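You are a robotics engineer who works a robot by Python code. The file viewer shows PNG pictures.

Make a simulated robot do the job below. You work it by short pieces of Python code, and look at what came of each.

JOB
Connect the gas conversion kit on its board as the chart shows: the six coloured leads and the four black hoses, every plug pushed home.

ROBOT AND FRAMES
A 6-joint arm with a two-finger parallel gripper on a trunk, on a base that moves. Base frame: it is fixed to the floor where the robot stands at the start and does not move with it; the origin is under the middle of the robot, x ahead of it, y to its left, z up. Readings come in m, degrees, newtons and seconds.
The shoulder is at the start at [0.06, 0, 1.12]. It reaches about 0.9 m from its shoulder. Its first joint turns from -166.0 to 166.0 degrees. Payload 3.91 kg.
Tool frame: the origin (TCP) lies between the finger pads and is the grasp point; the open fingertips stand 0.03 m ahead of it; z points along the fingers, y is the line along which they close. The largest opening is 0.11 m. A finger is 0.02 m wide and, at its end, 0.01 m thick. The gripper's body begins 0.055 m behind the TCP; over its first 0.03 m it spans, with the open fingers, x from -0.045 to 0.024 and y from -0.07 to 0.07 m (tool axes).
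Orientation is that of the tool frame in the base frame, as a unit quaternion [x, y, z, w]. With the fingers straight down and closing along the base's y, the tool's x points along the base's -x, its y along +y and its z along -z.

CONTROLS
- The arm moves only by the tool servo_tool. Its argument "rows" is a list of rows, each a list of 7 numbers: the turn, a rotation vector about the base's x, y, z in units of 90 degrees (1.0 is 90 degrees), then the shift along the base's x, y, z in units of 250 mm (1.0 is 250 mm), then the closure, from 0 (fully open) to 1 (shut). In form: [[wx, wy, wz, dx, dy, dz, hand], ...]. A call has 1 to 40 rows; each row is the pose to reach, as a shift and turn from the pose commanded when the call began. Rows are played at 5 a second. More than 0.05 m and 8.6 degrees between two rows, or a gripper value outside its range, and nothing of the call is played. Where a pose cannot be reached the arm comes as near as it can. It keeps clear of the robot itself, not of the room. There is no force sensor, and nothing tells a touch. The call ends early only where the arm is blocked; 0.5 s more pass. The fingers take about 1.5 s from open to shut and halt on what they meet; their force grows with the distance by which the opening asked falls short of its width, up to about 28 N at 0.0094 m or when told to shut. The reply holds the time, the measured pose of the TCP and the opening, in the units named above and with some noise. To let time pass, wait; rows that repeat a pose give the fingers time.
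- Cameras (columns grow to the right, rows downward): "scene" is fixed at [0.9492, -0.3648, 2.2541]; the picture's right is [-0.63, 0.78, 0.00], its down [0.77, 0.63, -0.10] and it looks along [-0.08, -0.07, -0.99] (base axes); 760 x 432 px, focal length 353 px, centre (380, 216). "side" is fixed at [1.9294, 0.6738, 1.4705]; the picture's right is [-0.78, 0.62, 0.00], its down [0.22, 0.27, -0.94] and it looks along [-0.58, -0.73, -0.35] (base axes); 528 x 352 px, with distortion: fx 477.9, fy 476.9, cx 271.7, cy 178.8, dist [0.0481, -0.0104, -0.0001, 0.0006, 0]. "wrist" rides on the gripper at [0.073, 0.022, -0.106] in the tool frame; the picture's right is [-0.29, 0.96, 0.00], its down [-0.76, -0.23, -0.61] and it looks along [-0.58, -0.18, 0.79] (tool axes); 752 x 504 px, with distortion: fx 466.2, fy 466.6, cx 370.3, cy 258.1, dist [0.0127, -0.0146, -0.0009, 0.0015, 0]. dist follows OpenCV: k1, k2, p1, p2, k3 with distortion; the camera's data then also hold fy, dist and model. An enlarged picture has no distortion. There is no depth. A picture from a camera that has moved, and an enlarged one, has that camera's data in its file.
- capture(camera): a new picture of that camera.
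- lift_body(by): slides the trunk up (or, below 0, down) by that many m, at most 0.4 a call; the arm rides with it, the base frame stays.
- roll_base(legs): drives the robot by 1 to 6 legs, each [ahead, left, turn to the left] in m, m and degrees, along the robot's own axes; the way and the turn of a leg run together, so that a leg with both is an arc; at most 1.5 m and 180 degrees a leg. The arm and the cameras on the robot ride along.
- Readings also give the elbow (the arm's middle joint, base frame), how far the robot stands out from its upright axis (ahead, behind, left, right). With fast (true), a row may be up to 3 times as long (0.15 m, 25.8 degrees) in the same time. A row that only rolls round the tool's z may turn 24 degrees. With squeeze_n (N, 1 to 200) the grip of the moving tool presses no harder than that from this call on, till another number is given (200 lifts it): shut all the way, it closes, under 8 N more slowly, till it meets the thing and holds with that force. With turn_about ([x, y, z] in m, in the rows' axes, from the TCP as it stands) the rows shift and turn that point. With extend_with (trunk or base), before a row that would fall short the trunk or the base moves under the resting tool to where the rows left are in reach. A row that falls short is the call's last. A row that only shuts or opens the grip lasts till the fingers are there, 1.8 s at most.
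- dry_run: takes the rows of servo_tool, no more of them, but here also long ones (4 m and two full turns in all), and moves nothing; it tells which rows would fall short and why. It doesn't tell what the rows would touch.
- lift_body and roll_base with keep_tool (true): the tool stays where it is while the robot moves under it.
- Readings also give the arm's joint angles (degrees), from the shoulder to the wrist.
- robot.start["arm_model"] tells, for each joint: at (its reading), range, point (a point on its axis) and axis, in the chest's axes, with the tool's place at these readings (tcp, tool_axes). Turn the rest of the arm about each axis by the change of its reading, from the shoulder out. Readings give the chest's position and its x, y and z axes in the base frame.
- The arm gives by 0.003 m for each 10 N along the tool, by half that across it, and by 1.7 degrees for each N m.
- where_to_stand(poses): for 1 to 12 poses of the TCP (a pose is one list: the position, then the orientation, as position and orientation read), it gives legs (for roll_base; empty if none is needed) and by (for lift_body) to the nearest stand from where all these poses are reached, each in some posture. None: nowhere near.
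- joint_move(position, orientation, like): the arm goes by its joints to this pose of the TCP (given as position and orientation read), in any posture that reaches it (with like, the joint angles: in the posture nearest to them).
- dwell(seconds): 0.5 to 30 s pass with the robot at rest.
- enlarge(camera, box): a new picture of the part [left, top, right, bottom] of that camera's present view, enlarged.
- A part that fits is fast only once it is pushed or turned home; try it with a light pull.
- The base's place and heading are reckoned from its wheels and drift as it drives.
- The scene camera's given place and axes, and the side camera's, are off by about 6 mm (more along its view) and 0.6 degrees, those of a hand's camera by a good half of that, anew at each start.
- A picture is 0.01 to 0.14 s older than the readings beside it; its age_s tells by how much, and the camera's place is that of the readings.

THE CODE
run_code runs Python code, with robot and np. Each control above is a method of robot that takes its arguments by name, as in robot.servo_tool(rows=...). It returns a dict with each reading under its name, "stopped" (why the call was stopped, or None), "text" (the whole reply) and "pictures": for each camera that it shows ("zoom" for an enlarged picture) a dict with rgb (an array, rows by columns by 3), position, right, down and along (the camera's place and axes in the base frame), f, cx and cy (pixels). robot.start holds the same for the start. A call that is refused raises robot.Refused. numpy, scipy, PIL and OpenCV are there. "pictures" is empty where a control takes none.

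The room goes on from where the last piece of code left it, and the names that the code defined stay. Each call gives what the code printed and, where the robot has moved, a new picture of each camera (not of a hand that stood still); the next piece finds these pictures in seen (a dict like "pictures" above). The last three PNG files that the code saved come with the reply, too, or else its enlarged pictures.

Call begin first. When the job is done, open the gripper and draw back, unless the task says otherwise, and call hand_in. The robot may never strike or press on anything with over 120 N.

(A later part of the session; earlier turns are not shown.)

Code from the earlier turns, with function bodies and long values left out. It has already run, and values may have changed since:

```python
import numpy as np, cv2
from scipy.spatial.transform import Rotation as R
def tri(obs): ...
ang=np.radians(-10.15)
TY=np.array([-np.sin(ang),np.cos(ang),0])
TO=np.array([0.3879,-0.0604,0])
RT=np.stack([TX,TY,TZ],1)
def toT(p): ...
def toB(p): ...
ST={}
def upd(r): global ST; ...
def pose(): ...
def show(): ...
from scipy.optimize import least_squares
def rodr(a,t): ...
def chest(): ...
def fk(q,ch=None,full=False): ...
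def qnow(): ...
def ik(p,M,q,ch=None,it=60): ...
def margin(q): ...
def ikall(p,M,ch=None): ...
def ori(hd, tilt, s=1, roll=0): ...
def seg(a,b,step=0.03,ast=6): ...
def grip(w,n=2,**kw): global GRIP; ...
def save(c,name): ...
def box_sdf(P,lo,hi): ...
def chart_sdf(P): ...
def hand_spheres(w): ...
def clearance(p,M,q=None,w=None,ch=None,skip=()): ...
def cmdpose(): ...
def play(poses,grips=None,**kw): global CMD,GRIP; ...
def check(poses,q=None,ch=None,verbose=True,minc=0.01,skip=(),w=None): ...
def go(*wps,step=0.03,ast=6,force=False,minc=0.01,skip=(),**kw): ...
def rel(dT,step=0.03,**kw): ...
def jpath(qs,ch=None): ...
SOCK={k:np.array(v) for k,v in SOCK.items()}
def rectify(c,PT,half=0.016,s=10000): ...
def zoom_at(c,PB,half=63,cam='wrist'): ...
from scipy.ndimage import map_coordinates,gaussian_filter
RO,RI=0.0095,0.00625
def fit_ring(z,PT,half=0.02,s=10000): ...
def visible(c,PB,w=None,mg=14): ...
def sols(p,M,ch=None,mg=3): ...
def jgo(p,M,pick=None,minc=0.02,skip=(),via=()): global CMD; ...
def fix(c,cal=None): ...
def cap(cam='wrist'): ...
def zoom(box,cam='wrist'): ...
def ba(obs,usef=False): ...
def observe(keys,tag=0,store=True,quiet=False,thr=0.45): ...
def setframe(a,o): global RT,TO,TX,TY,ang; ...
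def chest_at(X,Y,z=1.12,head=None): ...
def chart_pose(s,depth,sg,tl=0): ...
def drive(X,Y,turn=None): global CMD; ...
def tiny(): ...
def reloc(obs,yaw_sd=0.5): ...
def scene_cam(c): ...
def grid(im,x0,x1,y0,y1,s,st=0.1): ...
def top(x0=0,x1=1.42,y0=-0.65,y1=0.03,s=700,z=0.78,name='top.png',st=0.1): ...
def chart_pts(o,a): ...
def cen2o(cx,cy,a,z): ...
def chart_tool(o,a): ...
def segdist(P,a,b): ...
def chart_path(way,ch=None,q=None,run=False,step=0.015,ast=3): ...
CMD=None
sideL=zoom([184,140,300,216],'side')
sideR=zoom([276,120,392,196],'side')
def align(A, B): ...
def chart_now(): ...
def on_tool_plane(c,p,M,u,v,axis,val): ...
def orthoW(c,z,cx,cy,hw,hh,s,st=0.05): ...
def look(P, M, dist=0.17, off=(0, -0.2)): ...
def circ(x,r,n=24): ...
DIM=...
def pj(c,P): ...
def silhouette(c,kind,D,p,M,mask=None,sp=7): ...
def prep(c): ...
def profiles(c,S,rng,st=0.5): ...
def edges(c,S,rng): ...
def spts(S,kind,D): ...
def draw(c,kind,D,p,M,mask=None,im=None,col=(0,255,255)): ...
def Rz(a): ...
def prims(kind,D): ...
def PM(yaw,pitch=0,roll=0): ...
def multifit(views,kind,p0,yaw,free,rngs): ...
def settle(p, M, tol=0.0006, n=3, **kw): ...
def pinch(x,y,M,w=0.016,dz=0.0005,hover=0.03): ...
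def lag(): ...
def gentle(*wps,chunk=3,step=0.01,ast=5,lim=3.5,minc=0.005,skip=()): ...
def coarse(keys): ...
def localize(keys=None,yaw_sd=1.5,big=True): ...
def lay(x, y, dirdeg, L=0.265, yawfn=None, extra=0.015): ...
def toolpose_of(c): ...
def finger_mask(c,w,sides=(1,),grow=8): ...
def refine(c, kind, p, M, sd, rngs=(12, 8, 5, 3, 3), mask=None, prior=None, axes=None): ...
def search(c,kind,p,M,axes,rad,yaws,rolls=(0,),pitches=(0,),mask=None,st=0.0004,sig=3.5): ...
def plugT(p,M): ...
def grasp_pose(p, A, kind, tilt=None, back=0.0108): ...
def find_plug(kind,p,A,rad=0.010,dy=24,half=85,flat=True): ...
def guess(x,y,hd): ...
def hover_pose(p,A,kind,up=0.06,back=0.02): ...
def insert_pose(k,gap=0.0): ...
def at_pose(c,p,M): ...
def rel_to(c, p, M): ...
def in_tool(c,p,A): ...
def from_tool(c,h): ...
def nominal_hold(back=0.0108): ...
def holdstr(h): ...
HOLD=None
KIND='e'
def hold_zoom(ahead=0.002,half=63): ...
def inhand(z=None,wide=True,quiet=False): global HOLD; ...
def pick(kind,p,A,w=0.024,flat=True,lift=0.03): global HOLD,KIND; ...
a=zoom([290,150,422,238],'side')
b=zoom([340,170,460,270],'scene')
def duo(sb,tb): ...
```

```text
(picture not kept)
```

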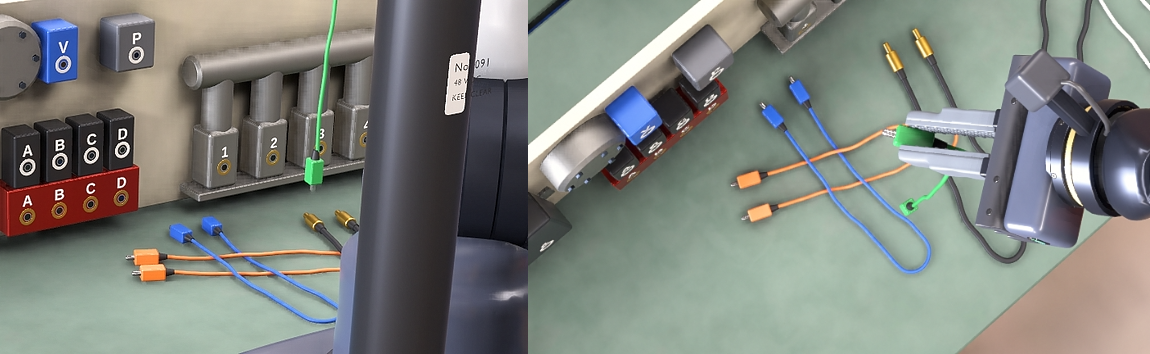

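```python
tiny()
def wp_pose(w):
    M=ori(w[3],w[4],1);return toB(w[:3])-M@nominal_hold()[0],M
def wp_now(near=None):
    p,M=cmdpose();y=RT.T@M[:,1];z=RT.T@M[:,2]
    hd=np.degrees(np.arctan2(y[1],y[0]))+90;h=np.array([np.cos(np.radians(hd)),np.sin(np.radians(hd)),0])
    if near is not None: hd=near+(hd-near+180)%360-180
    return np.r_[toT(p+M@nominal_hold()[0]),hd,np.degrees(np.arctan2(z@h,-z[2]))]
def carry_poses(ws,step=0.02,ast=6,start=None):
    a=wp_now(ws[0][3]) if start is None else np.array(start,float);poses=[]
    for b in ws:
        b=np.array(b,float);n=max(1,int(np.ceil(max(np.linalg.norm(b[:3]-a[:3])/step,np.hypot(b[3]-a[3],b[4]-a[4])/ast))))
        poses+=[wp_pose(a+(b-a)*k/n) for k in range(1,n+1)];a=b
    return poses
def trace(poses,q=None,ch=None,every=8):
    q=qnow() if q is None else q
    for i,(p,M) in enumerate(poses):
        q,e=ik(p,M,q,ch)
        if i%every==0 or i==len(poses)-1: print(i,q.round(0),round(e,4),clearance(p,M,q,None,ch))
def carry(ws,step=0.02,ast=6,minc=0.008,guard=0,dry=False):
    poses=carry_poses(ws,step,ast);ok,q=check(poses,minc=minc)
    if dry or not ok: trace(poses)
    if not ok: raise RuntimeError('path bad')
    if dry: return
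    if not guard:
        r=play(poses)
        if r.get('stopped'): raise RuntimeError('blocked')
        return
    for i in range(0,len(poses),guard):
        r=play(poses[i:i+guard]);e,a=lag() if CMD is not None else (np.ones(3)*99,9)
        if np.linalg.norm(e)>6.5 or a>1.3:
            if CMD is not None: play(seg(CMD,poses[max(i-1,0)]))
            show();raise RuntimeError('pull felt %s %.2f'%(e,a))
print(wp_now())
ws=[(0.6,-0.17,1.36,-50,30),(0.75,-0.13,1.31,0,15),(0.78,-0.12,1.31,90,10),(0.85,-0.15,1.32,180,15),(0.93,-0.24,1.33,250,45),(0.97,-0.29,1.30,265,45)]
carry(ws,dry=True)
```

```text
[  0.4697  -0.2147   1.3975 -55.      45.    ]
PATH BAD margin -9.9 err 0.0000 jump 5.8 [ -36.8902   30.7874   50.9747  -31.3683   65.1601 -133.2555] (0.2988, 'board', 'finger')
0 [ 40.  28.  38.  42.  98. 117.] 0.0 (0.3742, 'table', 'upper')
8 [ 23.  16.  54.  27.  98. 118.] 0.0 (0.3743, 'table', 'upper')
16 [  1.  18.  55.  16. 106.  94.] 0.0 (0.3743, 'table', 'upper')
24 [ -5.  25.  46.  11. 117.  54.] 0.0 (0.3743, 'table', 'upper')
32 [-12.  27.  43.   2. 120.  13.] 0.0 (0.3743, 'table', 'upper')
40 [-21.  33.  34.  -6. 125. -27.] 0.0 (0.3743, 'table', 'upper')
48 [-28.  33.  33. -15. 121. -69.] 0.0 (0.3743, 'table', 'upper')
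56 [ -39.   34.   37.  -35.  104. -105.] 0.0 (0.3652, 'board', 'finger')
64 [ -38.   29.   52.  -34.   68. -129.] 0.0 (0.3111, 'board', 'finger')
65 [ -37.   31.   51.  -31.   65. -133.] 0.0 (0.2988, 'board', 'finger')
Traceback (most recent call last):
  File "code64", line 37, in <module>
    carry(ws,dry=True)
    ~~~~~^^^^^^^^^^^^^
  File "code64", line 24, in carry
    if not ok: raise RuntimeError('path bad')
               ^^^^^^^^^^^^^^^^^^^^^^^^^^^^^^
RuntimeError: path bad
at 334 s; pictures: t.png
```

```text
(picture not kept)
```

```python
tiny()
ws=[(0.6,-0.17,1.36,-50,30),(0.72,-0.11,1.3,-10,0),(0.78,-0.10,1.3,90,0),(0.85,-0.12,1.3,200,0),(0.93,-0.22,1.33,255,35),(0.98,-0.28,1.33,265,45)]
carry(ws,step=0.025,ast=7);upd(robot.dwell(seconds=1.5));show()
s=zoom([120,20,360,260],'side');save(s,'a.png')
```

```text
T [ 0.9829 -0.2468  1.3537] z [-0.0695 -0.7065 -0.7043] x [-0.0604 -0.7018  0.7098] w 0.0128 q [-38.8, 31.0, 0.0, 45.2, -31.6, 70.9, -134.5] trunk [-0.56, 0.03]
at 350 s; pictures: scene, wrist, side, t.png, a.png
```

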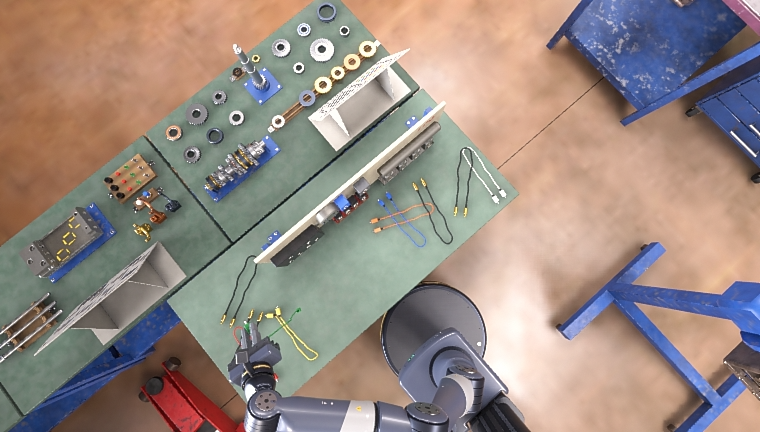

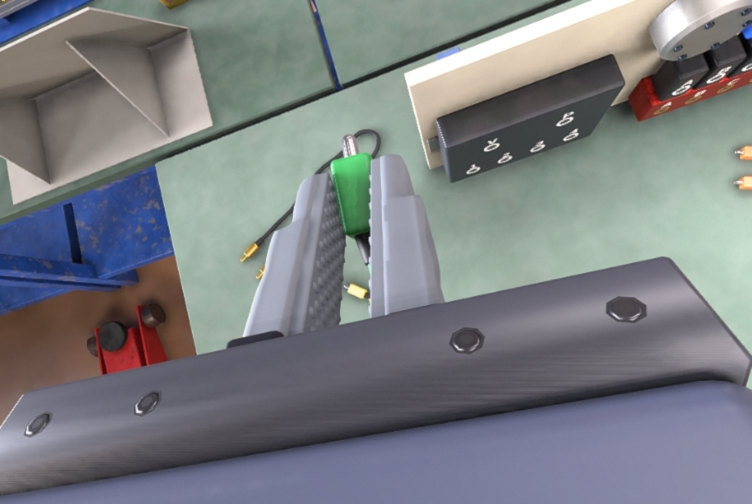

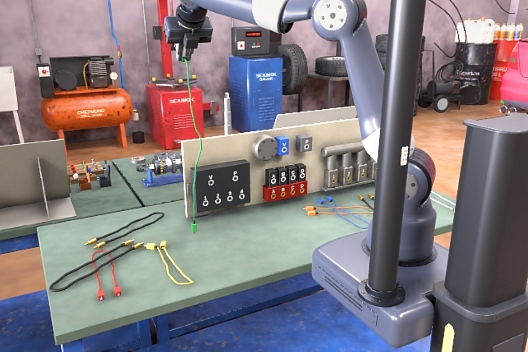

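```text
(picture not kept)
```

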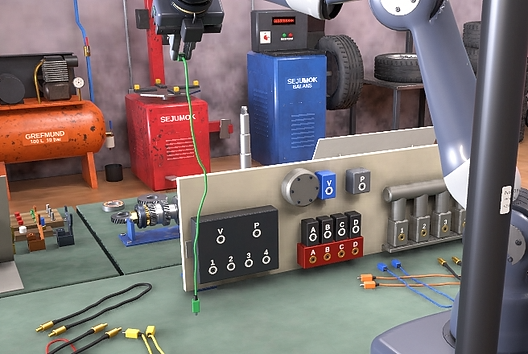

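```python
tiny()
SP=[(sideL,k,u,v) for k,u,v in [('c1',98,292),('c2',154,281),('c3',209,271),('c4',263,260),('cV',122,197),('cP',233,178),('eA',407,191),('eB',452,182),('hA',407,259),('V',456,47)]]+[(sideR,k,u,v) for k,u,v in [('V',38,139),('P',139,125),('eD',121,258),('hD',118,325),('m1',262,282),('m2',331,269),('m3',397,257),('m4',460,244)]]
SCAL=np.zeros(6)
def side_cam(c,x=None):
    x=SCAL if x is None else x;d=scene_cam(c);Rm=np.stack([d['right'],d['down'],d['along']],1);U,_,Vt=np.linalg.svd(Rm);Rm=U@Vt@R.from_rotvec(x[3:]).as_matrix()
    d['position']=d['position']+RT@x[:3];d['right'],d['down'],d['along']=Rm.T;return d
def sfit(SP):
    global SCAL
    o=least_squares(lambda x:np.r_[np.concatenate([pj(side_cam(c,x),toB(SOCK[k])[None])[0]-[u,v] for c,k,u,v in SP]),x[:3]*30],SCAL,x_scale=0.001);SCAL=o.x
    print(SCAL,np.sqrt((o.fun[:-3]**2).mean()));return o.fun[:-3].reshape(-1,2)
sfit(SP)
SP2=[]
for c,k,u,v in SP:
    f=fit_ring(side_cam(c),SOCK[k])
    if f and np.linalg.norm(f['uv']-[u,v])<2.5: SP2.append((c,k,*f['uv']))
r=sfit(SP2);print({s[1]:x.round(1) for s,x in zip(SP2,r)})
sd_=side_cam(s);sc_=scene_cam(cap('scene'))
p,e=tri([(sd_,196,316),(sc_,299,309)]);print(toT(p),e,wp_now())
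```

```text
[-0.001   0.0017 -0.0207  0.0156 -0.0005 -0.0005] 0.5924922362092646
[-0.0021  0.0006 -0.0147  0.0119 -0.0006 -0.0019] 0.5208858444517194
{'c1': array([-0.3, -0.2]), 'c2': array([-0.1, -0.4]), 'c3': array([-0.1, -0.4]), 'c4': array([ 0.1, -0.4]), 'cV': array([-0.5, -0.7]), 'cP': array([ 0.1, -0.8]), 'eA': array([0.6, 0.5]), 'eB': array([0.1, 1.2]), 'hA': array([0.5, 1.1]), 'V': array([-0. ,  0.4]), 'P': array([-0. ,  0.1]), 'eD': array([0.2, 0.5]), 'hD': array([0.2, 0.9]), 'm1': array([-0.9, -0.5]), 'm2': array([-0.1, -0.2]), 'm3': array([ 0.3, -0.5]), 'm4': array([-0.2, -1.1])}
[ 0.9939 -0.2368  0.8258] [0.006, 0.006] [  0.98  -0.28   1.33 265.    45.  ]
at 352 s; pictures: t.png
```

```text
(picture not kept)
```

```python
tiny()
def fit_ring2(z,PT,mask=None,half=0.016,s=12000):
    # ring with separate x and z scale; returns centre in the assumed plane and the x scale
    f0=fit_ring(z,PT)
    if f0 is None: return None
    PT=f0['P'];im=rectify(z,PT,half,s);f=np.stack([gaussian_filter(np.sqrt(im[...,k].astype(float))*16,1.2) for k in range(3)],-1)
    gy,gx=np.gradient(f,axis=(0,1));gm=np.sqrt((gx**2+gy**2).sum(-1))
    mk=rectify(dict(z,rgb=mask),PT,half,s) if mask is not None else np.zeros(gm.shape,np.uint8)
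    th=np.linspace(0,2*np.pi,180,endpoint=False);x=np.array([half*s,half*s,f0['sc'],f0['sc']])
    for wd in(7,4,4):
        pts=[];R0=[]
        for r0 in(RO*s,RI*s):
            rs=r0+np.arange(-wd,wd+.1,0.25);X=x[0]+x[2]*np.outer(np.cos(th),rs);Y=x[1]+x[3]*np.outer(np.sin(th),rs)
            v=map_coordinates(gm,[Y,X],order=1);j=v.argmax(1);ok=(j>0)&(j<len(rs)-1)&(v.max(1)>2)&(map_coordinates(mk,[Y,X],order=0).max(1)==0)
            w=np.maximum(v-0.6*v.max(1,keepdims=True),0);rb=(w*rs).sum(1)/np.maximum(w.sum(1),1e-9)
            pts+=list(np.c_[x[0]+x[2]*np.cos(th)*rb,x[1]+x[3]*np.sin(th)*rb][ok]);R0+=[r0]*ok.sum()
        pts=np.array(pts);R0=np.array(R0)
        if len(pts)<40: return None
        inner=R0<RO*s-1
        o=least_squares(lambda y:np.r_[np.linalg.norm((pts-y[:2])/y[2:4],axis=1)-R0-y[4]*inner,(y[2]-y[3])*60,y[4]*0.2],[*x[:4],0],loss='cauchy',f_scale=0.8);x=o.x
    P=np.array([PT[0]-(x[0]/s-half),PT[1],PT[2]-(x[1]/s-half)])
    return dict(P=P,sx=x[2],sz=x[3],di=x[4]/s*1000,inl=(np.abs(o.fun[:-2])<1.6).sum()/360)
def plug_mask(z,p,A,grow=6):
    m=np.zeros(z['rgb'].shape[:2],np.uint8)
    for P in prims(KIND,DIM[KIND]): cv2.fillConvexPoly(m,cv2.convexHull(np.round(pj(z,p+P@A.T)).astype(np.int32)),1)
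    return cv2.dilate(m,np.ones((2*grow+1,2*grow+1),np.uint8))
def draw_ring(im,z,P,col=(255,0,255)):
    t=np.linspace(0,2*np.pi,40)
    for r0 in(RO,0.0035):
        for u,v in pj(z,toB(P+np.c_[r0*np.cos(t),0*t,r0*np.sin(t)])): cv2.circle(im,(int(u*16),int(v*16)),16,col,-1,cv2.LINE_AA,4)
    return im
def plug_cmd(PT,h=None):
    # tool pose that puts the held plug's face at board point PT, square to the board
    h=HOLD if h is None else h;M=RT@PM(-90)@h[1].T;return toB(PT)-M@h[0],M
carry([(0.97,-0.31,1.3,270,45),(0.97,-0.29,1.26,270,45),(0.97,-0.22,1.2,270,45),(0.96,-0.16,1.1,270,45),(0.93,-0.15,0.99,270,45),(0.88,-0.22,0.91,270,45),(0.847,-0.33,0.865,270,45),(0.847,-0.365,0.8457,270,45)],step=0.015)
show();HOLD0=HOLD
z=hold_zoom(0.002,100);inl,im=inhand(z)
p,A=from_tool(z,HOLD);f=fit_ring2(z,SOCK['c2'],plug_mask(z,p,A)|finger_mask(z,ST['width'],(1,-1)));print(f,(f['P']-SOCK['c2'])*1000,toT(p))
save(draw_ring(im,z,f['P']),'a.png');save(zoom([190,175,256,219],'side'),'b.png')
```

```text
T [ 0.8459 -0.332   0.8687] z [ 0.001  -0.7111 -0.703 ] x [ 0.0011 -0.703   0.7111] w 0.0128 q [-19.0, 65.3, 0.0, 77.6, -116.2, 15.1, -49.5] trunk [-0.56, 0.03]
hold fwd +1.3 left -0.3 up -0.1 | yaw +0.3 pitch +2.5 roll +1.8 inl 0.91 n 64 w 0.0128
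Traceback (most recent call last):
  File "code67", line 39, in <module>
    p,A=from_tool(z,HOLD);f=fit_ring2(z,SOCK['c2'],plug_mask(z,p,A)|finger_mask(z,ST['width'],(1,-1)));print(f,(f['P']-SOCK['c2'])*1000,toT(p))
                                                                                                                ~^^^^^
TypeError: 'NoneType' object is not subscriptable
at 365 s; pictures: scene, wrist, side, t.png
```

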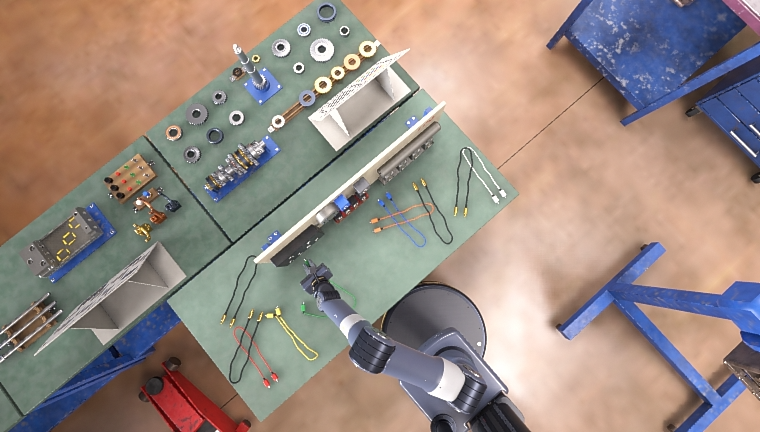

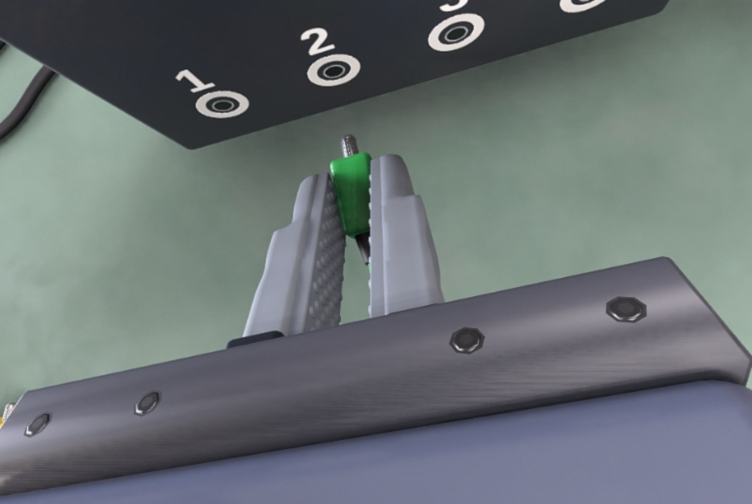

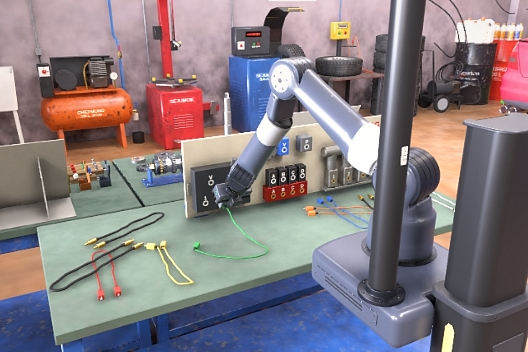

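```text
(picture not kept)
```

```python
tiny()
def ring_obs(c,k,PT=None,mask_plug=True):
    PT=SOCK[k] if PT is None else PT
    z=zoom_at(c,toB(PT));m=finger_mask(z,ST['width'],(1,-1))
    if mask_plug and HOLD is not None: m=m|plug_mask(z,*from_tool(z,HOLD))
    f=fit_ring2(z,PT,m)
    if f: f['z']=z;f['o']=toT(z['position'])
    return f
c=cap();F={k:ring_obs(c,k) for k in('c1','c2','c3')}
for k,f in F.items(): print(k,(f['P']-SOCK[k])*1000,'sx %.4f sz %.4f di %.2f inl %.2f'%(f['sx'],f['sz'],f['di'],f['inl']))
print('spacing scale',(F['c1']['P'][0]-F['c3']['P'][0])/0.088, 'cam',F['c2']['o'])
ims=[]
for i in range(3):
    inl,im=inhand(hold_zoom(-0.008,80),wide=False)
ims=[draw_ring(F['c2']['z']['rgb'].copy(),F['c2']['z'],F['c2']['P']),im]
print(toT(from_tool(c,HOLD)[0]))
save(np.hstack(ims),'a.png')
```

```text
c1 [-2.4263  0.      6.2603] sx 0.9472 sz 0.9478 di -0.17 inl 1.00
c2 [-0.046   0.      6.1754] sx 0.9506 sz 0.9500 di -0.18 inl 1.00
c3 [2.1515 0.     6.0308] sx 0.9560 sz 0.9522 di -0.18 inl 1.00
spacing scale 0.9479803350535567 cam [ 0.8222 -0.3058  0.9962]
hold fwd +1.0 left -0.4 up +0.5 | yaw +0.3 pitch +2.5 roll +1.8 inl 0.78 n 95 w 0.0128
hold fwd +0.9 left -0.4 up +0.6 | yaw +0.3 pitch +2.2 roll +1.7 inl 0.78 n 97 w 0.0128
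hold fwd +0.9 left -0.4 up +0.6 | yaw +0.3 pitch +2.2 roll +1.6 inl 0.78 n 97 w 0.0128
[ 0.8479 -0.3647  0.8461]
at 365 s; pictures: t.png, a.png
```

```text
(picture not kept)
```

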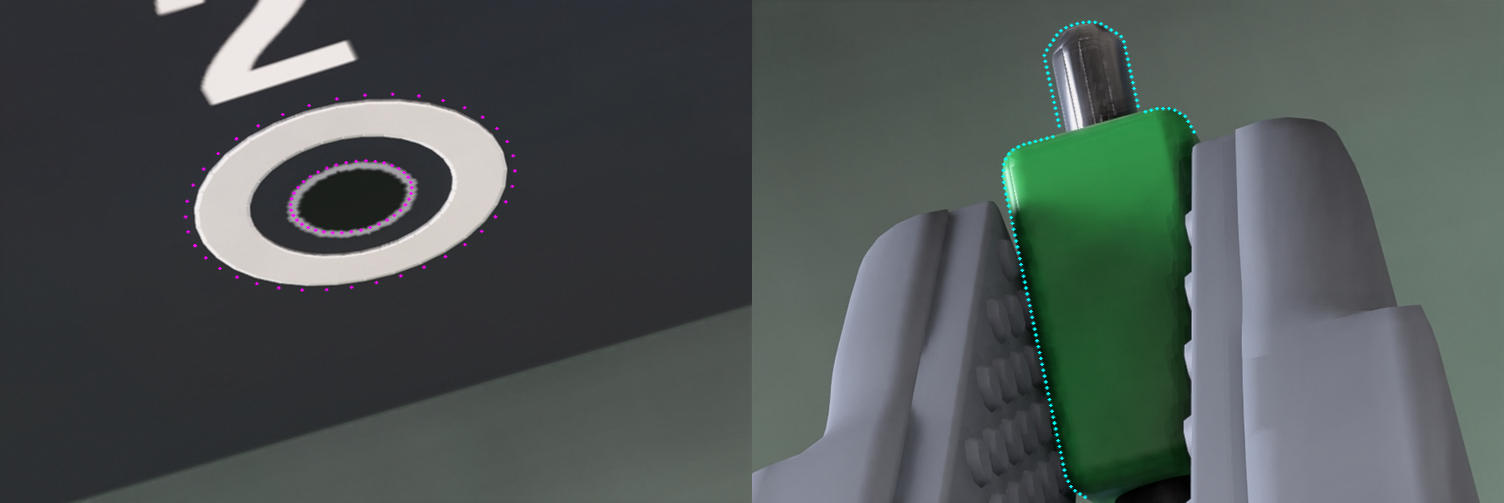

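```python
tiny()
def fit_ring3(z,PT,mask,rx=0.004,rz=0.008,half=0.022,s=10000,scales=(1.0,),fixscale=False):
    im=rectify(z,PT,half,s);f=np.stack([gaussian_filter(np.sqrt(im[...,k].astype(float))*16,1.2) for k in range(3)],-1)
    gy,gx=np.gradient(f,axis=(0,1));gm=np.sqrt((gx**2+gy**2).sum(-1))
    mm=mask.copy();mm[[0,1,-2,-1],:]=1;mm[:,[0,1,-2,-1]]=1
    mk=rectify(dict(z,rgb=(1-np.minimum(mm,1))*255),PT,half,s)<250
    g2=np.minimum(gaussian_filter(gm,1.0),10).astype(np.float32)*~mk;best=(-9,)
    n=104;yy,xx=np.mgrid[-n:n+1,-n:n+1];rr=np.hypot(xx,yy);c0=int(half*s)
    for sc0 in scales:
        k=(np.exp(-(rr-RO*s*sc0)**2/8)+np.exp(-(rr-(RI-0.0001)*s*sc0)**2/8)).astype(np.float32);k2=np.exp(-(rr-(RO+RI)/2*s*sc0)**2/40).astype(np.float32)
        ok=(~mk).astype(np.float32)
        res=cv2.matchTemplate(g2,k,cv2.TM_CCORR)/np.maximum(cv2.matchTemplate(ok,k,cv2.TM_CCORR),0.25*k.sum())-cv2.matchTemplate(g2,k2,cv2.TM_CCORR)/np.maximum(cv2.matchTemplate(ok,k2,cv2.TM_CCORR),0.25*k2.sum())
        Y,X=np.mgrid[:res.shape[0],:res.shape[1]]+n;res[(np.abs(X-c0)>rx*s)|(np.abs(Y-c0)>rz*s)]=-9
        iy,ix=np.unravel_index(res.argmax(),res.shape)
        if res[iy,ix]>best[0]: best=(res[iy,ix],ix+n,iy+n,sc0)
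    x=np.array([best[1],best[2],best[3],best[3],-1.7]);th=np.linspace(0,2*np.pi,180,endpoint=False)
    for wd in(5,3.5,3.5):
        pts=[];R0=[]
        for r0 in(RO*s,RI*s):
            rs=r0+(x[4] if r0<RO*s-1 else 0)+np.arange(-wd,wd+.1,0.25);X=x[0]+x[2]*np.outer(np.cos(th),rs);Y=x[1]+x[3]*np.outer(np.sin(th),rs)
            v=map_coordinates(gm,[Y,X],order=1);j=v.argmax(1);ok=(j>0)&(j<len(rs)-1)&(v.max(1)>1.5)&(map_coordinates(mk.astype(np.uint8),[Y,X],order=0).max(1)==0)
            w=np.maximum(v-0.6*v.max(1,keepdims=True),0);rb=(w*rs).sum(1)/np.maximum(w.sum(1),1e-9)
            pts+=list(np.c_[x[0]+x[2]*np.cos(th)*rb,x[1]+x[3]*np.sin(th)*rb][ok]);R0+=[r0]*ok.sum()
        pts=np.array(pts);R0=np.array(R0)
        if len(pts)<25: return None
        inner=R0<RO*s-1
        o=least_squares(lambda y:np.r_[np.linalg.norm((pts-y[:2])/y[2:4],axis=1)-R0-y[4]*inner,(y[2]-y[3])*(3000 if fixscale else 100),(y[4]+1.5)*0.5,(y[2]-1.003)*(1000 if fixscale else 0.01)],x,loss='cauchy',f_scale=0.8);x=o.x
    P=np.array([PT[0]-(x[0]/s-half),PT[1],PT[2]-(x[1]/s-half)])
    return dict(P=P,sx=x[2],sz=x[3],di=x[4]/s*1000,inl=(np.abs(o.fun[:-3])<1.3).sum()/360,o=toT(z['position']),z=z)
SC0=dict(e=1.003,h=1.0)
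def ring3d(c,k,wide=False,plug=True):
    z=zoom_at(c,toB(SOCK[k]));m=finger_mask(z,ST['width'],(1,-1))
    if plug and HOLD is not None: m=m|plug_mask(z,*from_tool(z,HOLD))
    f=fit_ring3(z,SOCK[k],m,*( (0.009,0.011) if wide else (0.004,0.007)),scales=(0.92,0.95,0.975,1,1.025,1.05,1.08) if wide else (0.98,1,1.02))
    if f is None: return None
    f['Q']=f['o']+(f['P']-f['o'])*SC0['h' if k[0] in'hm' else 'e']/f['sx'];return f
def shift_frame(d): setframe(ang,TO+RT@[d[0],d[1],0])
def align(k,gap,wide=False,tol=0.45,n=4,nb=()):
    # servo the held plug onto the socket's axis with its face gap m from the socket's face
    for it in range(n+1):
        c=cap();f=ring3d(c,k,wide and it==0)
        if f is None or f['inl']<0.45: save(c,'a.png');raise RuntimeError('ring not found %s'%(None if f is None else f['inl']))
        QB=toB(f['Q']);shift_frame(f['Q']-SOCK[k]);Q=toT(QB);s=''
        if it==0 and nb:
            G=[(j,ring3d(c,j)) for j in nb if visible(c,toB(SOCK[j]),mg=30)];G=[(j,g) for j,g in G if g and g['inl']>0.7]
            if G:
                X=np.array([Q]+[g['Q'] for j,g in G]);Xn=np.array([SOCK[k]]+[SOCK[j] for j,g in G])
                # yaw from where the rays cut the sockets' common height
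                Yc=np.array([Q[1]]+[(g['o']+(g['P']-g['o'])*(Q[2]+SOCK[j][2]-SOCK[k][2]-g['o'][2])/(g['P'][2]-g['o'][2]))[1] for j,g in G])
                Xc=np.array([Q[0]]+[(g['o']+(g['P']-g['o'])*(Q[2]+SOCK[j][2]-SOCK[k][2]-g['o'][2])/(g['P'][2]-g['o'][2]))[0] for j,g in G])
                yw=np.arctan(np.polyfit(Xc,Yc,1)[0]);s=' yaw %.2f spacing %.4f'%(np.degrees(yw),np.polyfit(Xn[:,0],Xc,1)[0])
                if abs(yw)<0.06: setframe(ang+yw*0.8,TO);setframe(ang,QB*[1,1,0]-RT@(SOCK[k]*[1,1,0]));Q=toT(QB)
        p,A=from_tool(c,HOLD);tip=toT(p+A[:,0]*DIM[KIND][4]);e=(tip-Q)*1000;a=RT.T@A[:,0]
        print('  tip-hole x %+.2f z %+.2f y %.1f | axis x %+.1f z %+.1f | ring dz %+.1f inl %.2f'%(e[0],e[2],e[1],np.degrees(a[0]),np.degrees(a[2]),(Q[2]-SOCK[k][2])*1000,f['inl'])+s)
        want=(gap-DIM[KIND][4])*1000
        if it==n or(abs(e[0])<tol and abs(e[2])<tol and abs(e[1]-want)<1.0 and abs(a[0])<0.02 and abs(a[2])<0.02): break
        g,M=plug_cmd(Q+[0,gap,0]);gc,Mc=rel_to(c,g,M);go((gc,Mc),step=0.008,minc=0.0)
    return e,f
e,f=align('c2',0.02,wide=True,nb=('c1','c3'),tol=1,n=1)
inl,im=inhand(hold_zoom(-0.008,80),wide=False)
e,f=align('c2',0.0115,nb=('c1','c3'))
z=hold_zoom(0.006,70);save(draw_ring(draw(z,KIND,DIM[KIND],*from_tool(z,HOLD)),z,f['Q']*[0,0,1]+SOCK['c2']*[1,1,0]),'a.png')
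```

```text
tip-hole x -0.41 z +2.59 y 26.2 | axis x +0.3 z +2.5 | ring dz -1.8 inl 1.00 yaw -0.07 spacing 0.9990
  tip-hole x +0.27 z -1.39 y 10.4 | axis x +0.1 z -0.2 | ring dz -1.0 inl 0.99
hold fwd +0.8 left -0.5 up +0.5 | yaw +0.6 pitch +1.7 roll +0.7 inl 0.77 n 96 w 0.0128
  tip-hole x +0.26 z -1.63 y 10.5 | axis x +0.3 z -0.8 | ring dz -1.0 inl 1.00 yaw -0.05 spacing 0.9981
  tip-hole x -0.41 z +1.13 y 3.1 | axis x -0.2 z +0.2 | ring dz -1.0 inl 0.85
  tip-hole x +0.16 z -0.13 y 3.1 | axis x -0.2 z +0.2 | ring dz -1.8 inl 0.87
at 368 s; pictures: scene, wrist, side, t.png, a.png
```

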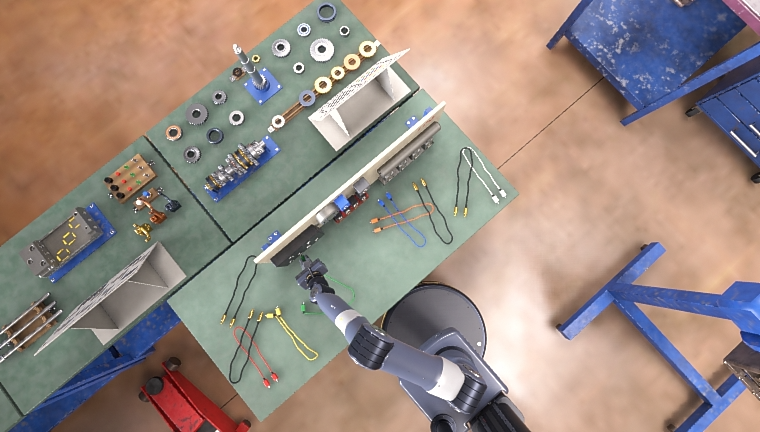

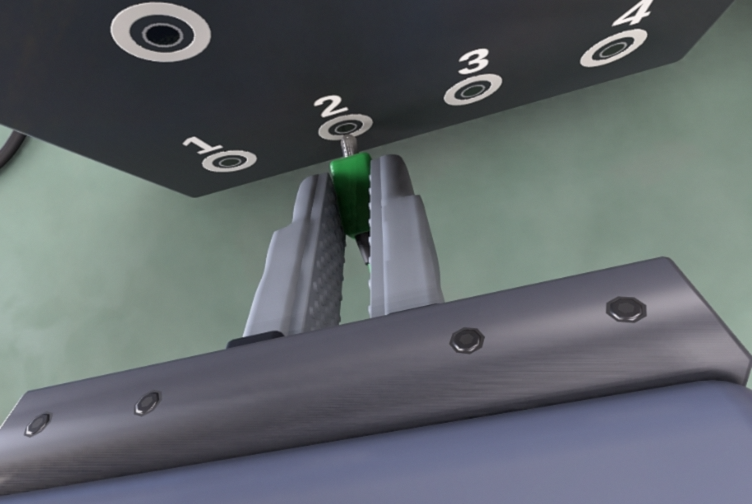

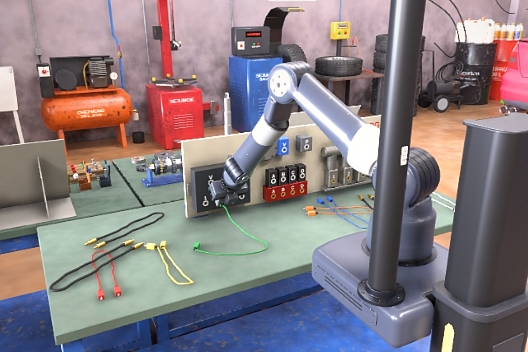

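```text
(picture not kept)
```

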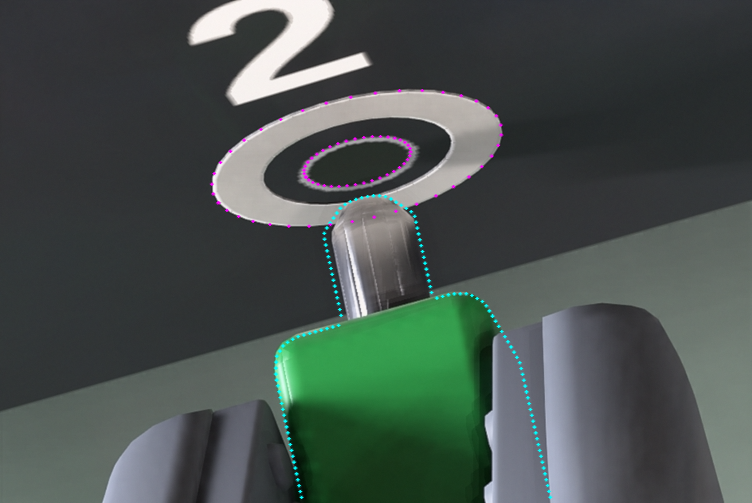

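```python
tiny()
def state(k,refit=True):
    z=hold_zoom(-0.004,70);p,A=from_tool(z,HOLD);fm=finger_mask(z,ST['width'],(1,),6);inl=0
    if refit:
        D=DIM[KIND].copy();DIM[KIND][4]=0.0014
        try: p,A,inl,n=refine(z,KIND,p,A,[5,2,0.01,0.01,0.01,2],mask=fm,rngs=(14,8,4,3))
        finally: DIM[KIND]=D
    m=finger_mask(z,ST['width'],(1,-1))|plug_mask(z,p,A)
    f=fit_ring3(z,SOCK[k],m,0.004,0.009)
    slip=(in_tool(z,p,A)[0]-HOLD[0])@HOLD[1]*1000;im=draw(z,KIND,DIM[KIND],p,A,fm)
    if f is None: return dict(gap=np.nan,x=np.nan,slip=slip,inl=0,pin=inl,im=im)
    P=toT(p);Q=f['o']+(f['P']-f['o'])*(P[2]-f['o'][2])/(f['P'][2]-f['o'][2])
    return dict(gap=(P[1]-Q[1])*1000,x=(P[0]-Q[0])*1000,slip=slip,inl=f['inl'],pin=inl,im=draw_ring(im,z,f['P']),Q=Q,zs=(1.003/f['sx']-1)*(f['P'][2]-f['o'][2])*1000+(f['P'][2]-P[2])*1000)
def pstate(s,pre=''): print(pre,'gap %.2f x %+.2f slip %s ring %.2f plug %.2f lag %s %.2f'%(s['gap'],s['x'],s['slip'][:2].round(2),s['inl'],s['pin'],lag()[0].round(1),lag()[1]))
s=state('c2');pstate(s,'start');g0=s['gap'];pc,Mc=cmdpose();ims=[]
for g in(7,4,1.5,0):
    go((pc-TY*(g0-g)*1e-3,Mc),step=0.0015,minc=-0.01);s=state('c2');pstate(s,'cmd %.1f'%g);ims.append(s['im'][:330,150:600])
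    if s['gap']-g>3: break
save(np.hstack(ims),'a.png')
```

```text
start gap 12.00 x +0.20 slip [0.17 0.02] ring 0.42 plug 0.74 lag [1.7 2.  0.3] 0.66
cmd 7.0 gap 7.61 x +0.11 slip [0.18 0.  ] ring 0.74 plug 0.78 lag [1.2 2.1 0.5] 0.45
off by 0.003426317073609559 0.36926779627309547
cmd 4.0 gap 5.63 x +0.14 slip [0.17 0.01] ring 0.63 plug 0.79 lag [0.8 3.2 1.1] 0.37
off by 0.006814262037270028 0.1711223040780511
cmd 1.5 gap 4.94 x +0.08 slip [ 0.13 -0.04] ring 0.59 plug 0.76 lag [1.2 6.6 1.4] 0.17
at 371 s; pictures: scene, wrist, side, t.png, a.png
```

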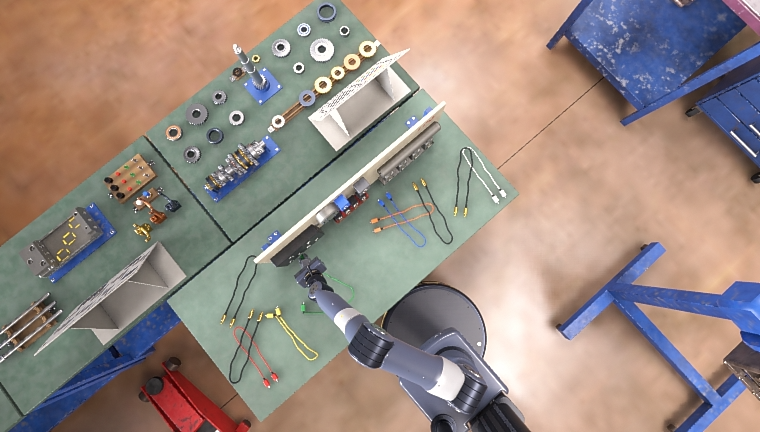

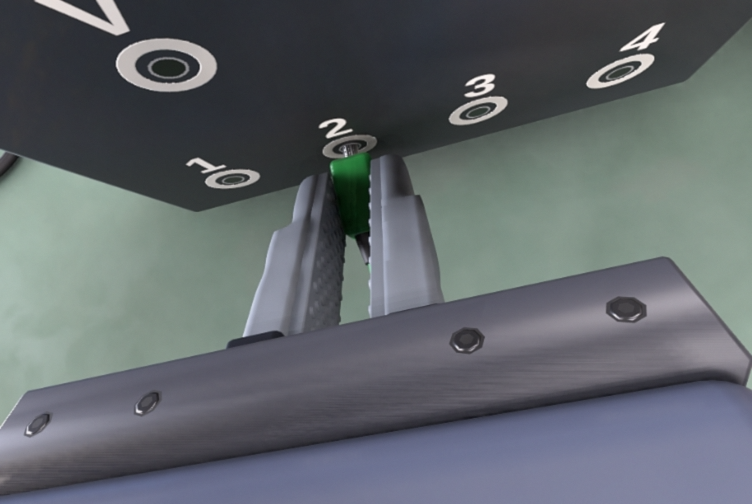

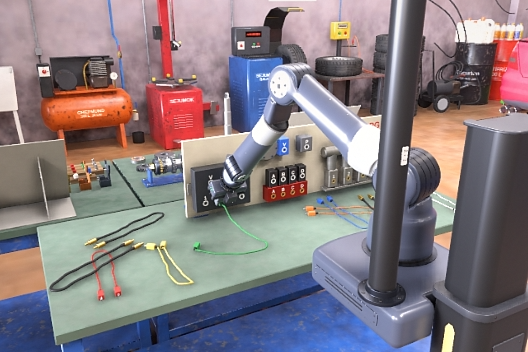

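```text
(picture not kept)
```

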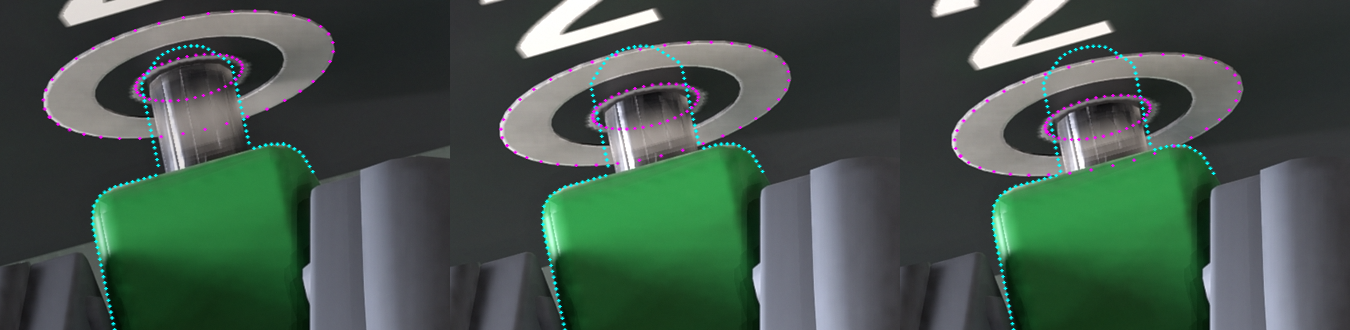

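```python
tiny();ims=[]
for g in(0.5,-0.5,-1.5,-2.5):
    go((pc-TY*(g0-g)*1e-3,Mc),step=0.0015,minc=-0.01);s=state('c2');pstate(s,'cmd %.1f'%g);ims.append(s['im'][:330,150:600])
    if s['gap']<0.6 or abs(s['slip'][0])>1.2: break
save(np.hstack(ims),'a.png')
```

```text
off by 0.007581434802742724 0.1711223040780511
cmd 0.5 gap 4.73 x +0.06 slip [ 0.11 -0.05] ring 0.58 plug 0.75 lag [1.2 7.3 1.5] 0.17
off by 0.007326550114299558 0.09370698860588499
cmd -0.5 gap 4.27 x +0.14 slip [0.03 0.03] ring 0.55 plug 0.64 lag [-0.3  7.2  1.3] 0.09
off by 0.008003881565704524 0.21385513393010952
cmd -1.5 gap 3.84 x +0.16 slip [0.13 0.05] ring 0.53 plug 0.66 lag [-0.4  7.9  1.3] 0.21
off by 0.007069575936416481 0.11486298976330839
cmd -2.5 gap 1.74 x +0.13 slip [0.18 0.02] ring 0.38 plug 0.80 lag [0.6 7.  0.3] 0.11
at 372 s; pictures: scene, wrist, side, t.png, a.png
```

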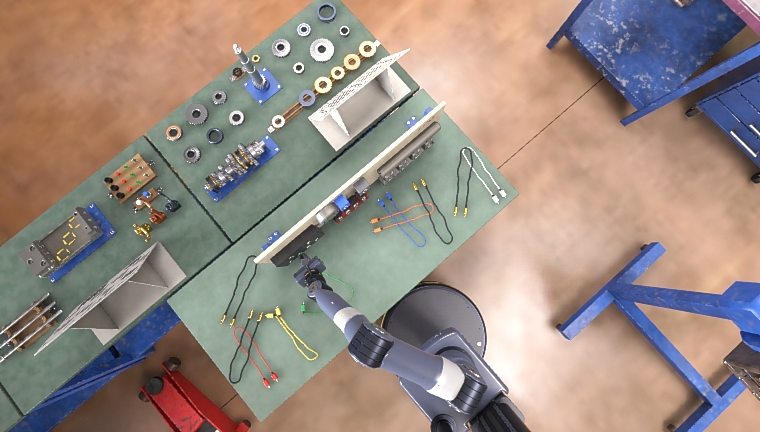

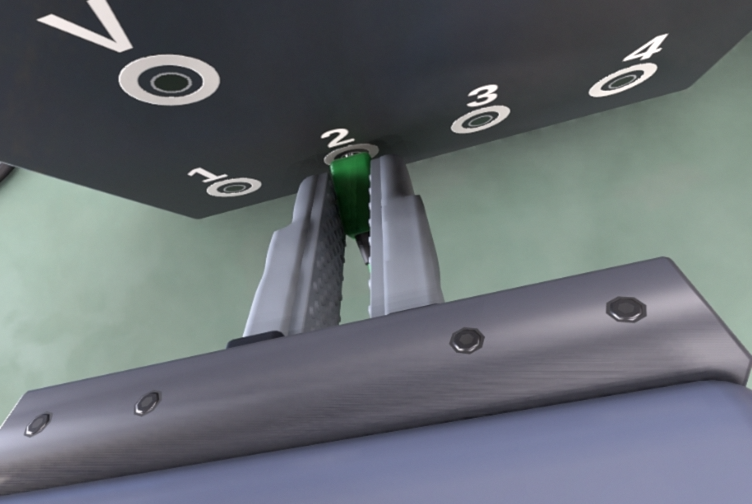

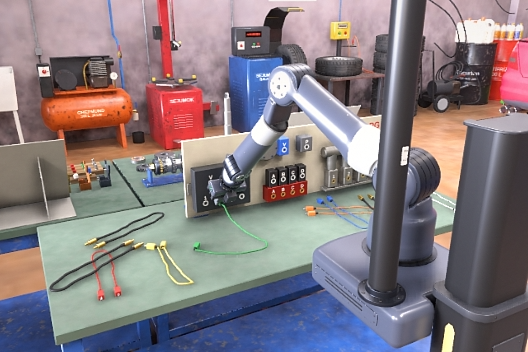

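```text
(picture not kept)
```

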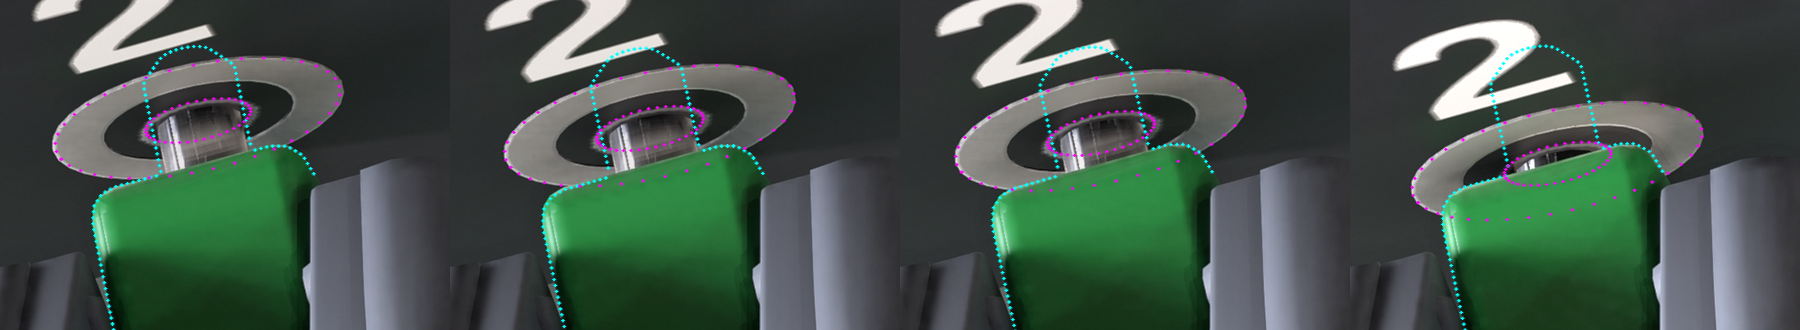

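```python
tiny();ims=[]
for g in(-3.5,-4.5,-5.5,-6.5):
    go((pc-TY*(g0-g)*1e-3,Mc),step=0.0015,minc=-0.012);s0=s;s=state('c2');pstate(s,'cmd %.1f'%g);ims.append(s['im'][:330,150:600])
    if (s['gap']<0.5 and s0['gap']-s['gap']<0.15) or abs(s['slip'][0])>1.2: break
save(np.hstack(ims),'a.png')
```

```text
off by 0.006580366055886449 0.1484175103702228
cmd -3.5 gap 0.43 x +0.08 slip [0.18 0.01] ring 0.23 plug 0.66 lag [0.5 6.5 1. ] 0.15
off by 0.006679314018301041 0.11699688982567959
cmd -4.5 gap -0.05 x +0.06 slip [0.17 0.01] ring 0.21 plug 0.76 lag [ 0.8  6.5 -1.1] 0.12
off by 0.007630860635402925 0.09370698860588499
cmd -5.5 gap -0.06 x +0.06 slip [0.16 0.01] ring 0.21 plug 0.76 lag [ 0.7  7.5 -1.1] 0.09
at 374 s; pictures: scene, wrist, side, t.png, a.png
```

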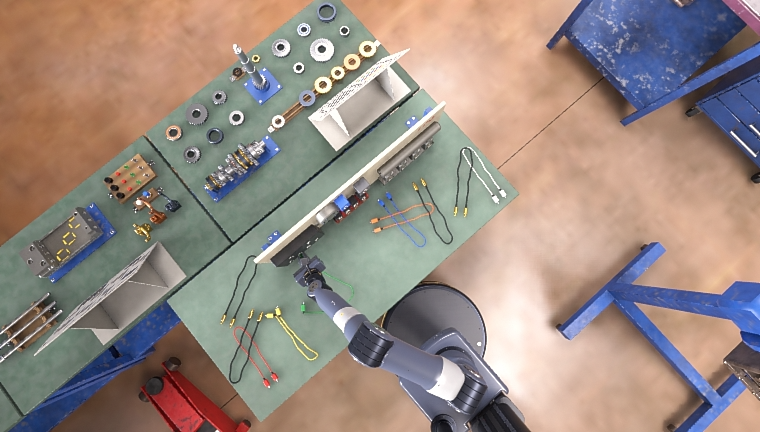

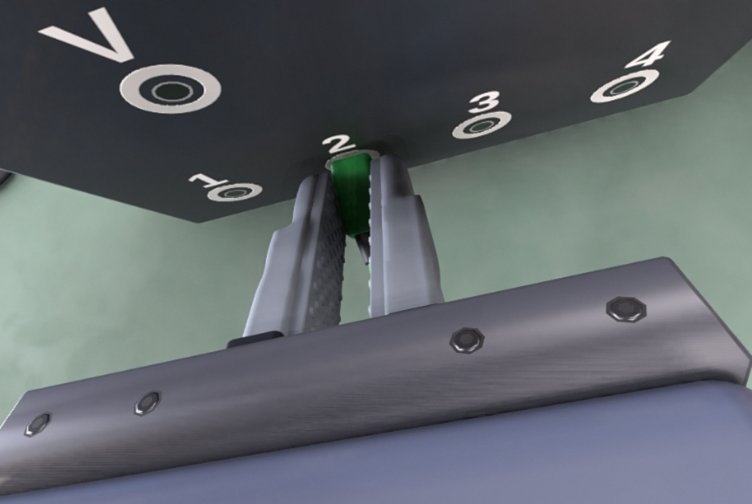

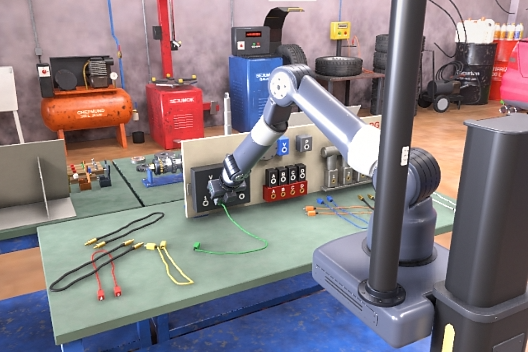

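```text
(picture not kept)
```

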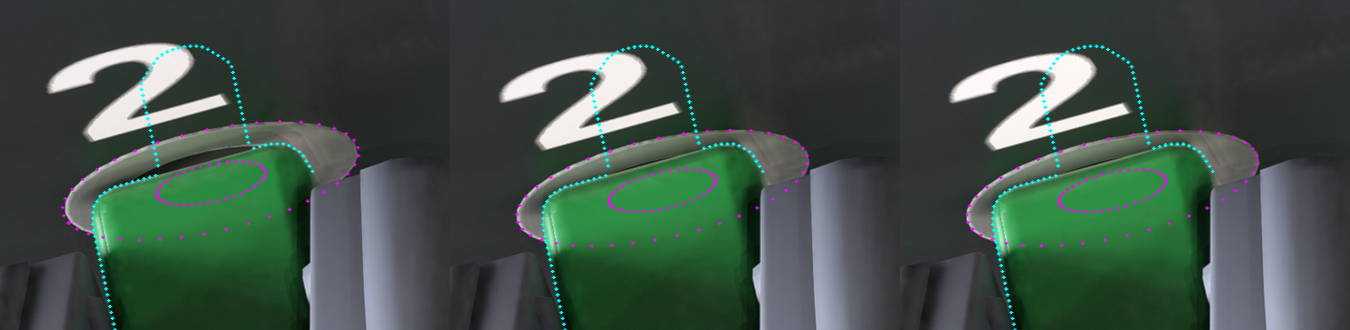

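```python
tiny();ims=[]
for g in(-1,0.5,2.0,0.0):
    go((pc-TY*(g0-g)*1e-3,Mc),step=0.003,minc=-0.012);s=state('c2');pstate(s,'cmd %.1f'%g)
    if g==2: ims.append(s['im'][:330,150:600])
grip(0.023);s=state('c2');pstate(s,'open');ims.append(s['im'][:330,150:600])
def seated(k,kind):
    # plug against its ring, hand not touching
    global KIND
    c=cap();p=toB(SOCK[k]);A=RT@PM(-90);z=zoom_at(c,p-A[:,0]*0.008,half=70);fm=finger_mask(z,ST['width'],(1,-1),5);K0=KIND;KIND=kind
    D=DIM[kind].copy();DIM[kind][4]=0.0014
    try:
        s_,p,A=search(z,kind,p,A,RT,0.005,[0],rolls=(0,),mask=fm,st=0.0003,sig=2.5)
        p,A,inl,n=refine(z,kind,p,A,[5,5,0.3,5 if kind=='e' else 0.01,1,2],mask=fm,axes=RT);im=draw(z,kind,DIM[kind],p,A,fm);m=fm|plug_mask(z,p,A)
    finally: DIM[kind]=D;KIND=K0
    f=fit_ring3(z,toT(p),m,0.003,0.008,fixscale=True)
    if f is None: return np.nan,im
    P=toT(p);Q=f['o']+(f['P']-f['o'])*(P[2]-f['o'][2])/(f['P'][2]-f['o'][2]);gap=(P[1]-Q[1])*1000
    print(k,'seated gap %.2f x %+.2f plug %.2f ring %.2f'%(gap,(P[0]-Q[0])*1000,inl,f['inl']))
    return gap,draw_ring(im,z,f['P'])
rel([0,0.008,0.02],step=0.005,minc=-0.01);rel([0,0.02,0.012],step=0.01,minc=0)
gap,im=seated('c2','e');ims.append(im[:330,150:600]);save(np.hstack(ims),'a.png')
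```

```text
off by 0.0033693984018190832 0.21394942358834448
cmd -1.0 gap -0.06 x +0.07 slip [0.17 0.01] ring 0.21 plug 0.79 lag [ 0.8  3.  -1.2] 0.21
cmd 0.5 gap -0.06 x +0.09 slip [0.16 0.02] ring 0.21 plug 0.80 lag [ 0.9  1.6 -1.2] 0.22
cmd 2.0 gap -0.06 x +0.08 slip [0.16 0.01] ring 0.21 plug 0.74 lag [ 0.9  0.1 -1.3] 0.32
cmd 0.0 gap -0.06 x +0.08 slip [0.16 0.01] ring 0.21 plug 0.80 lag [ 0.9  2.1 -1.2] 0.33
open gap nan x +nan slip [0.19 0.2 ] ring 0.00 plug 0.29 lag [1.8 2.  1.6] 0.45
off by 0.0032733892113647398 0.4538174409496589
c2 seated gap -0.25 x +0.02 plug 0.88 ring 0.30
at 379 s; pictures: scene, wrist, side, t.png, a.png
```

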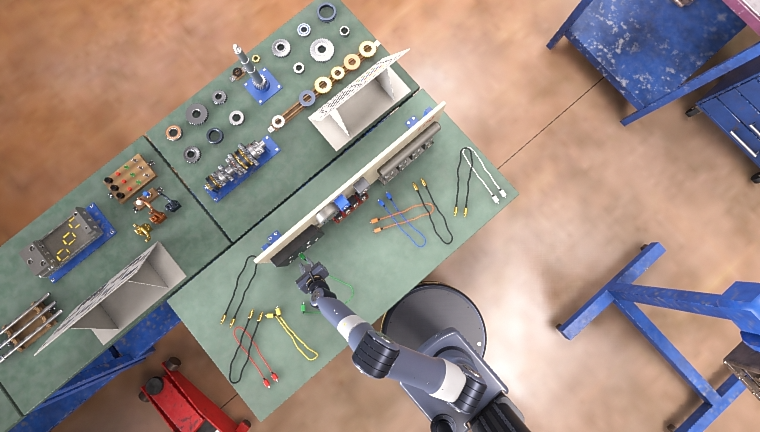

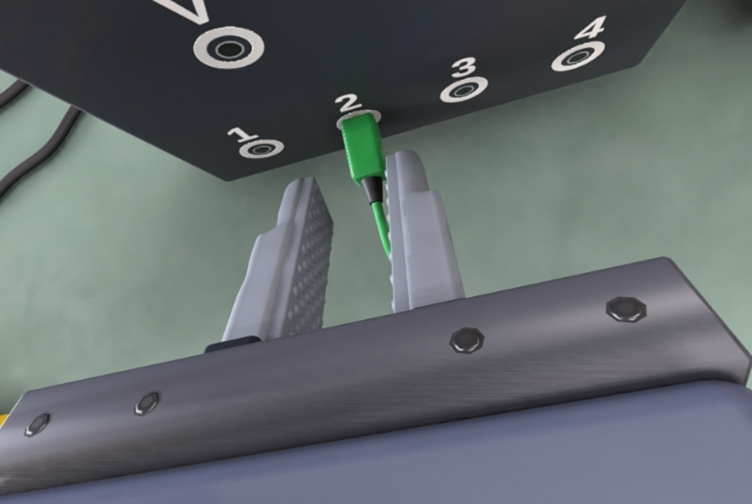

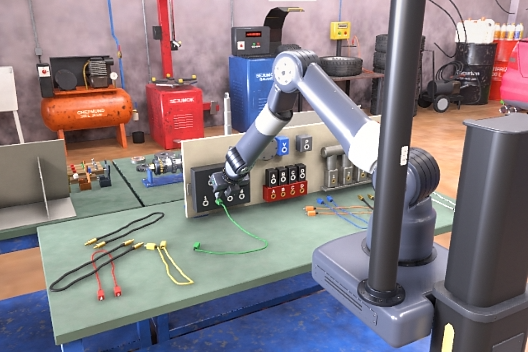

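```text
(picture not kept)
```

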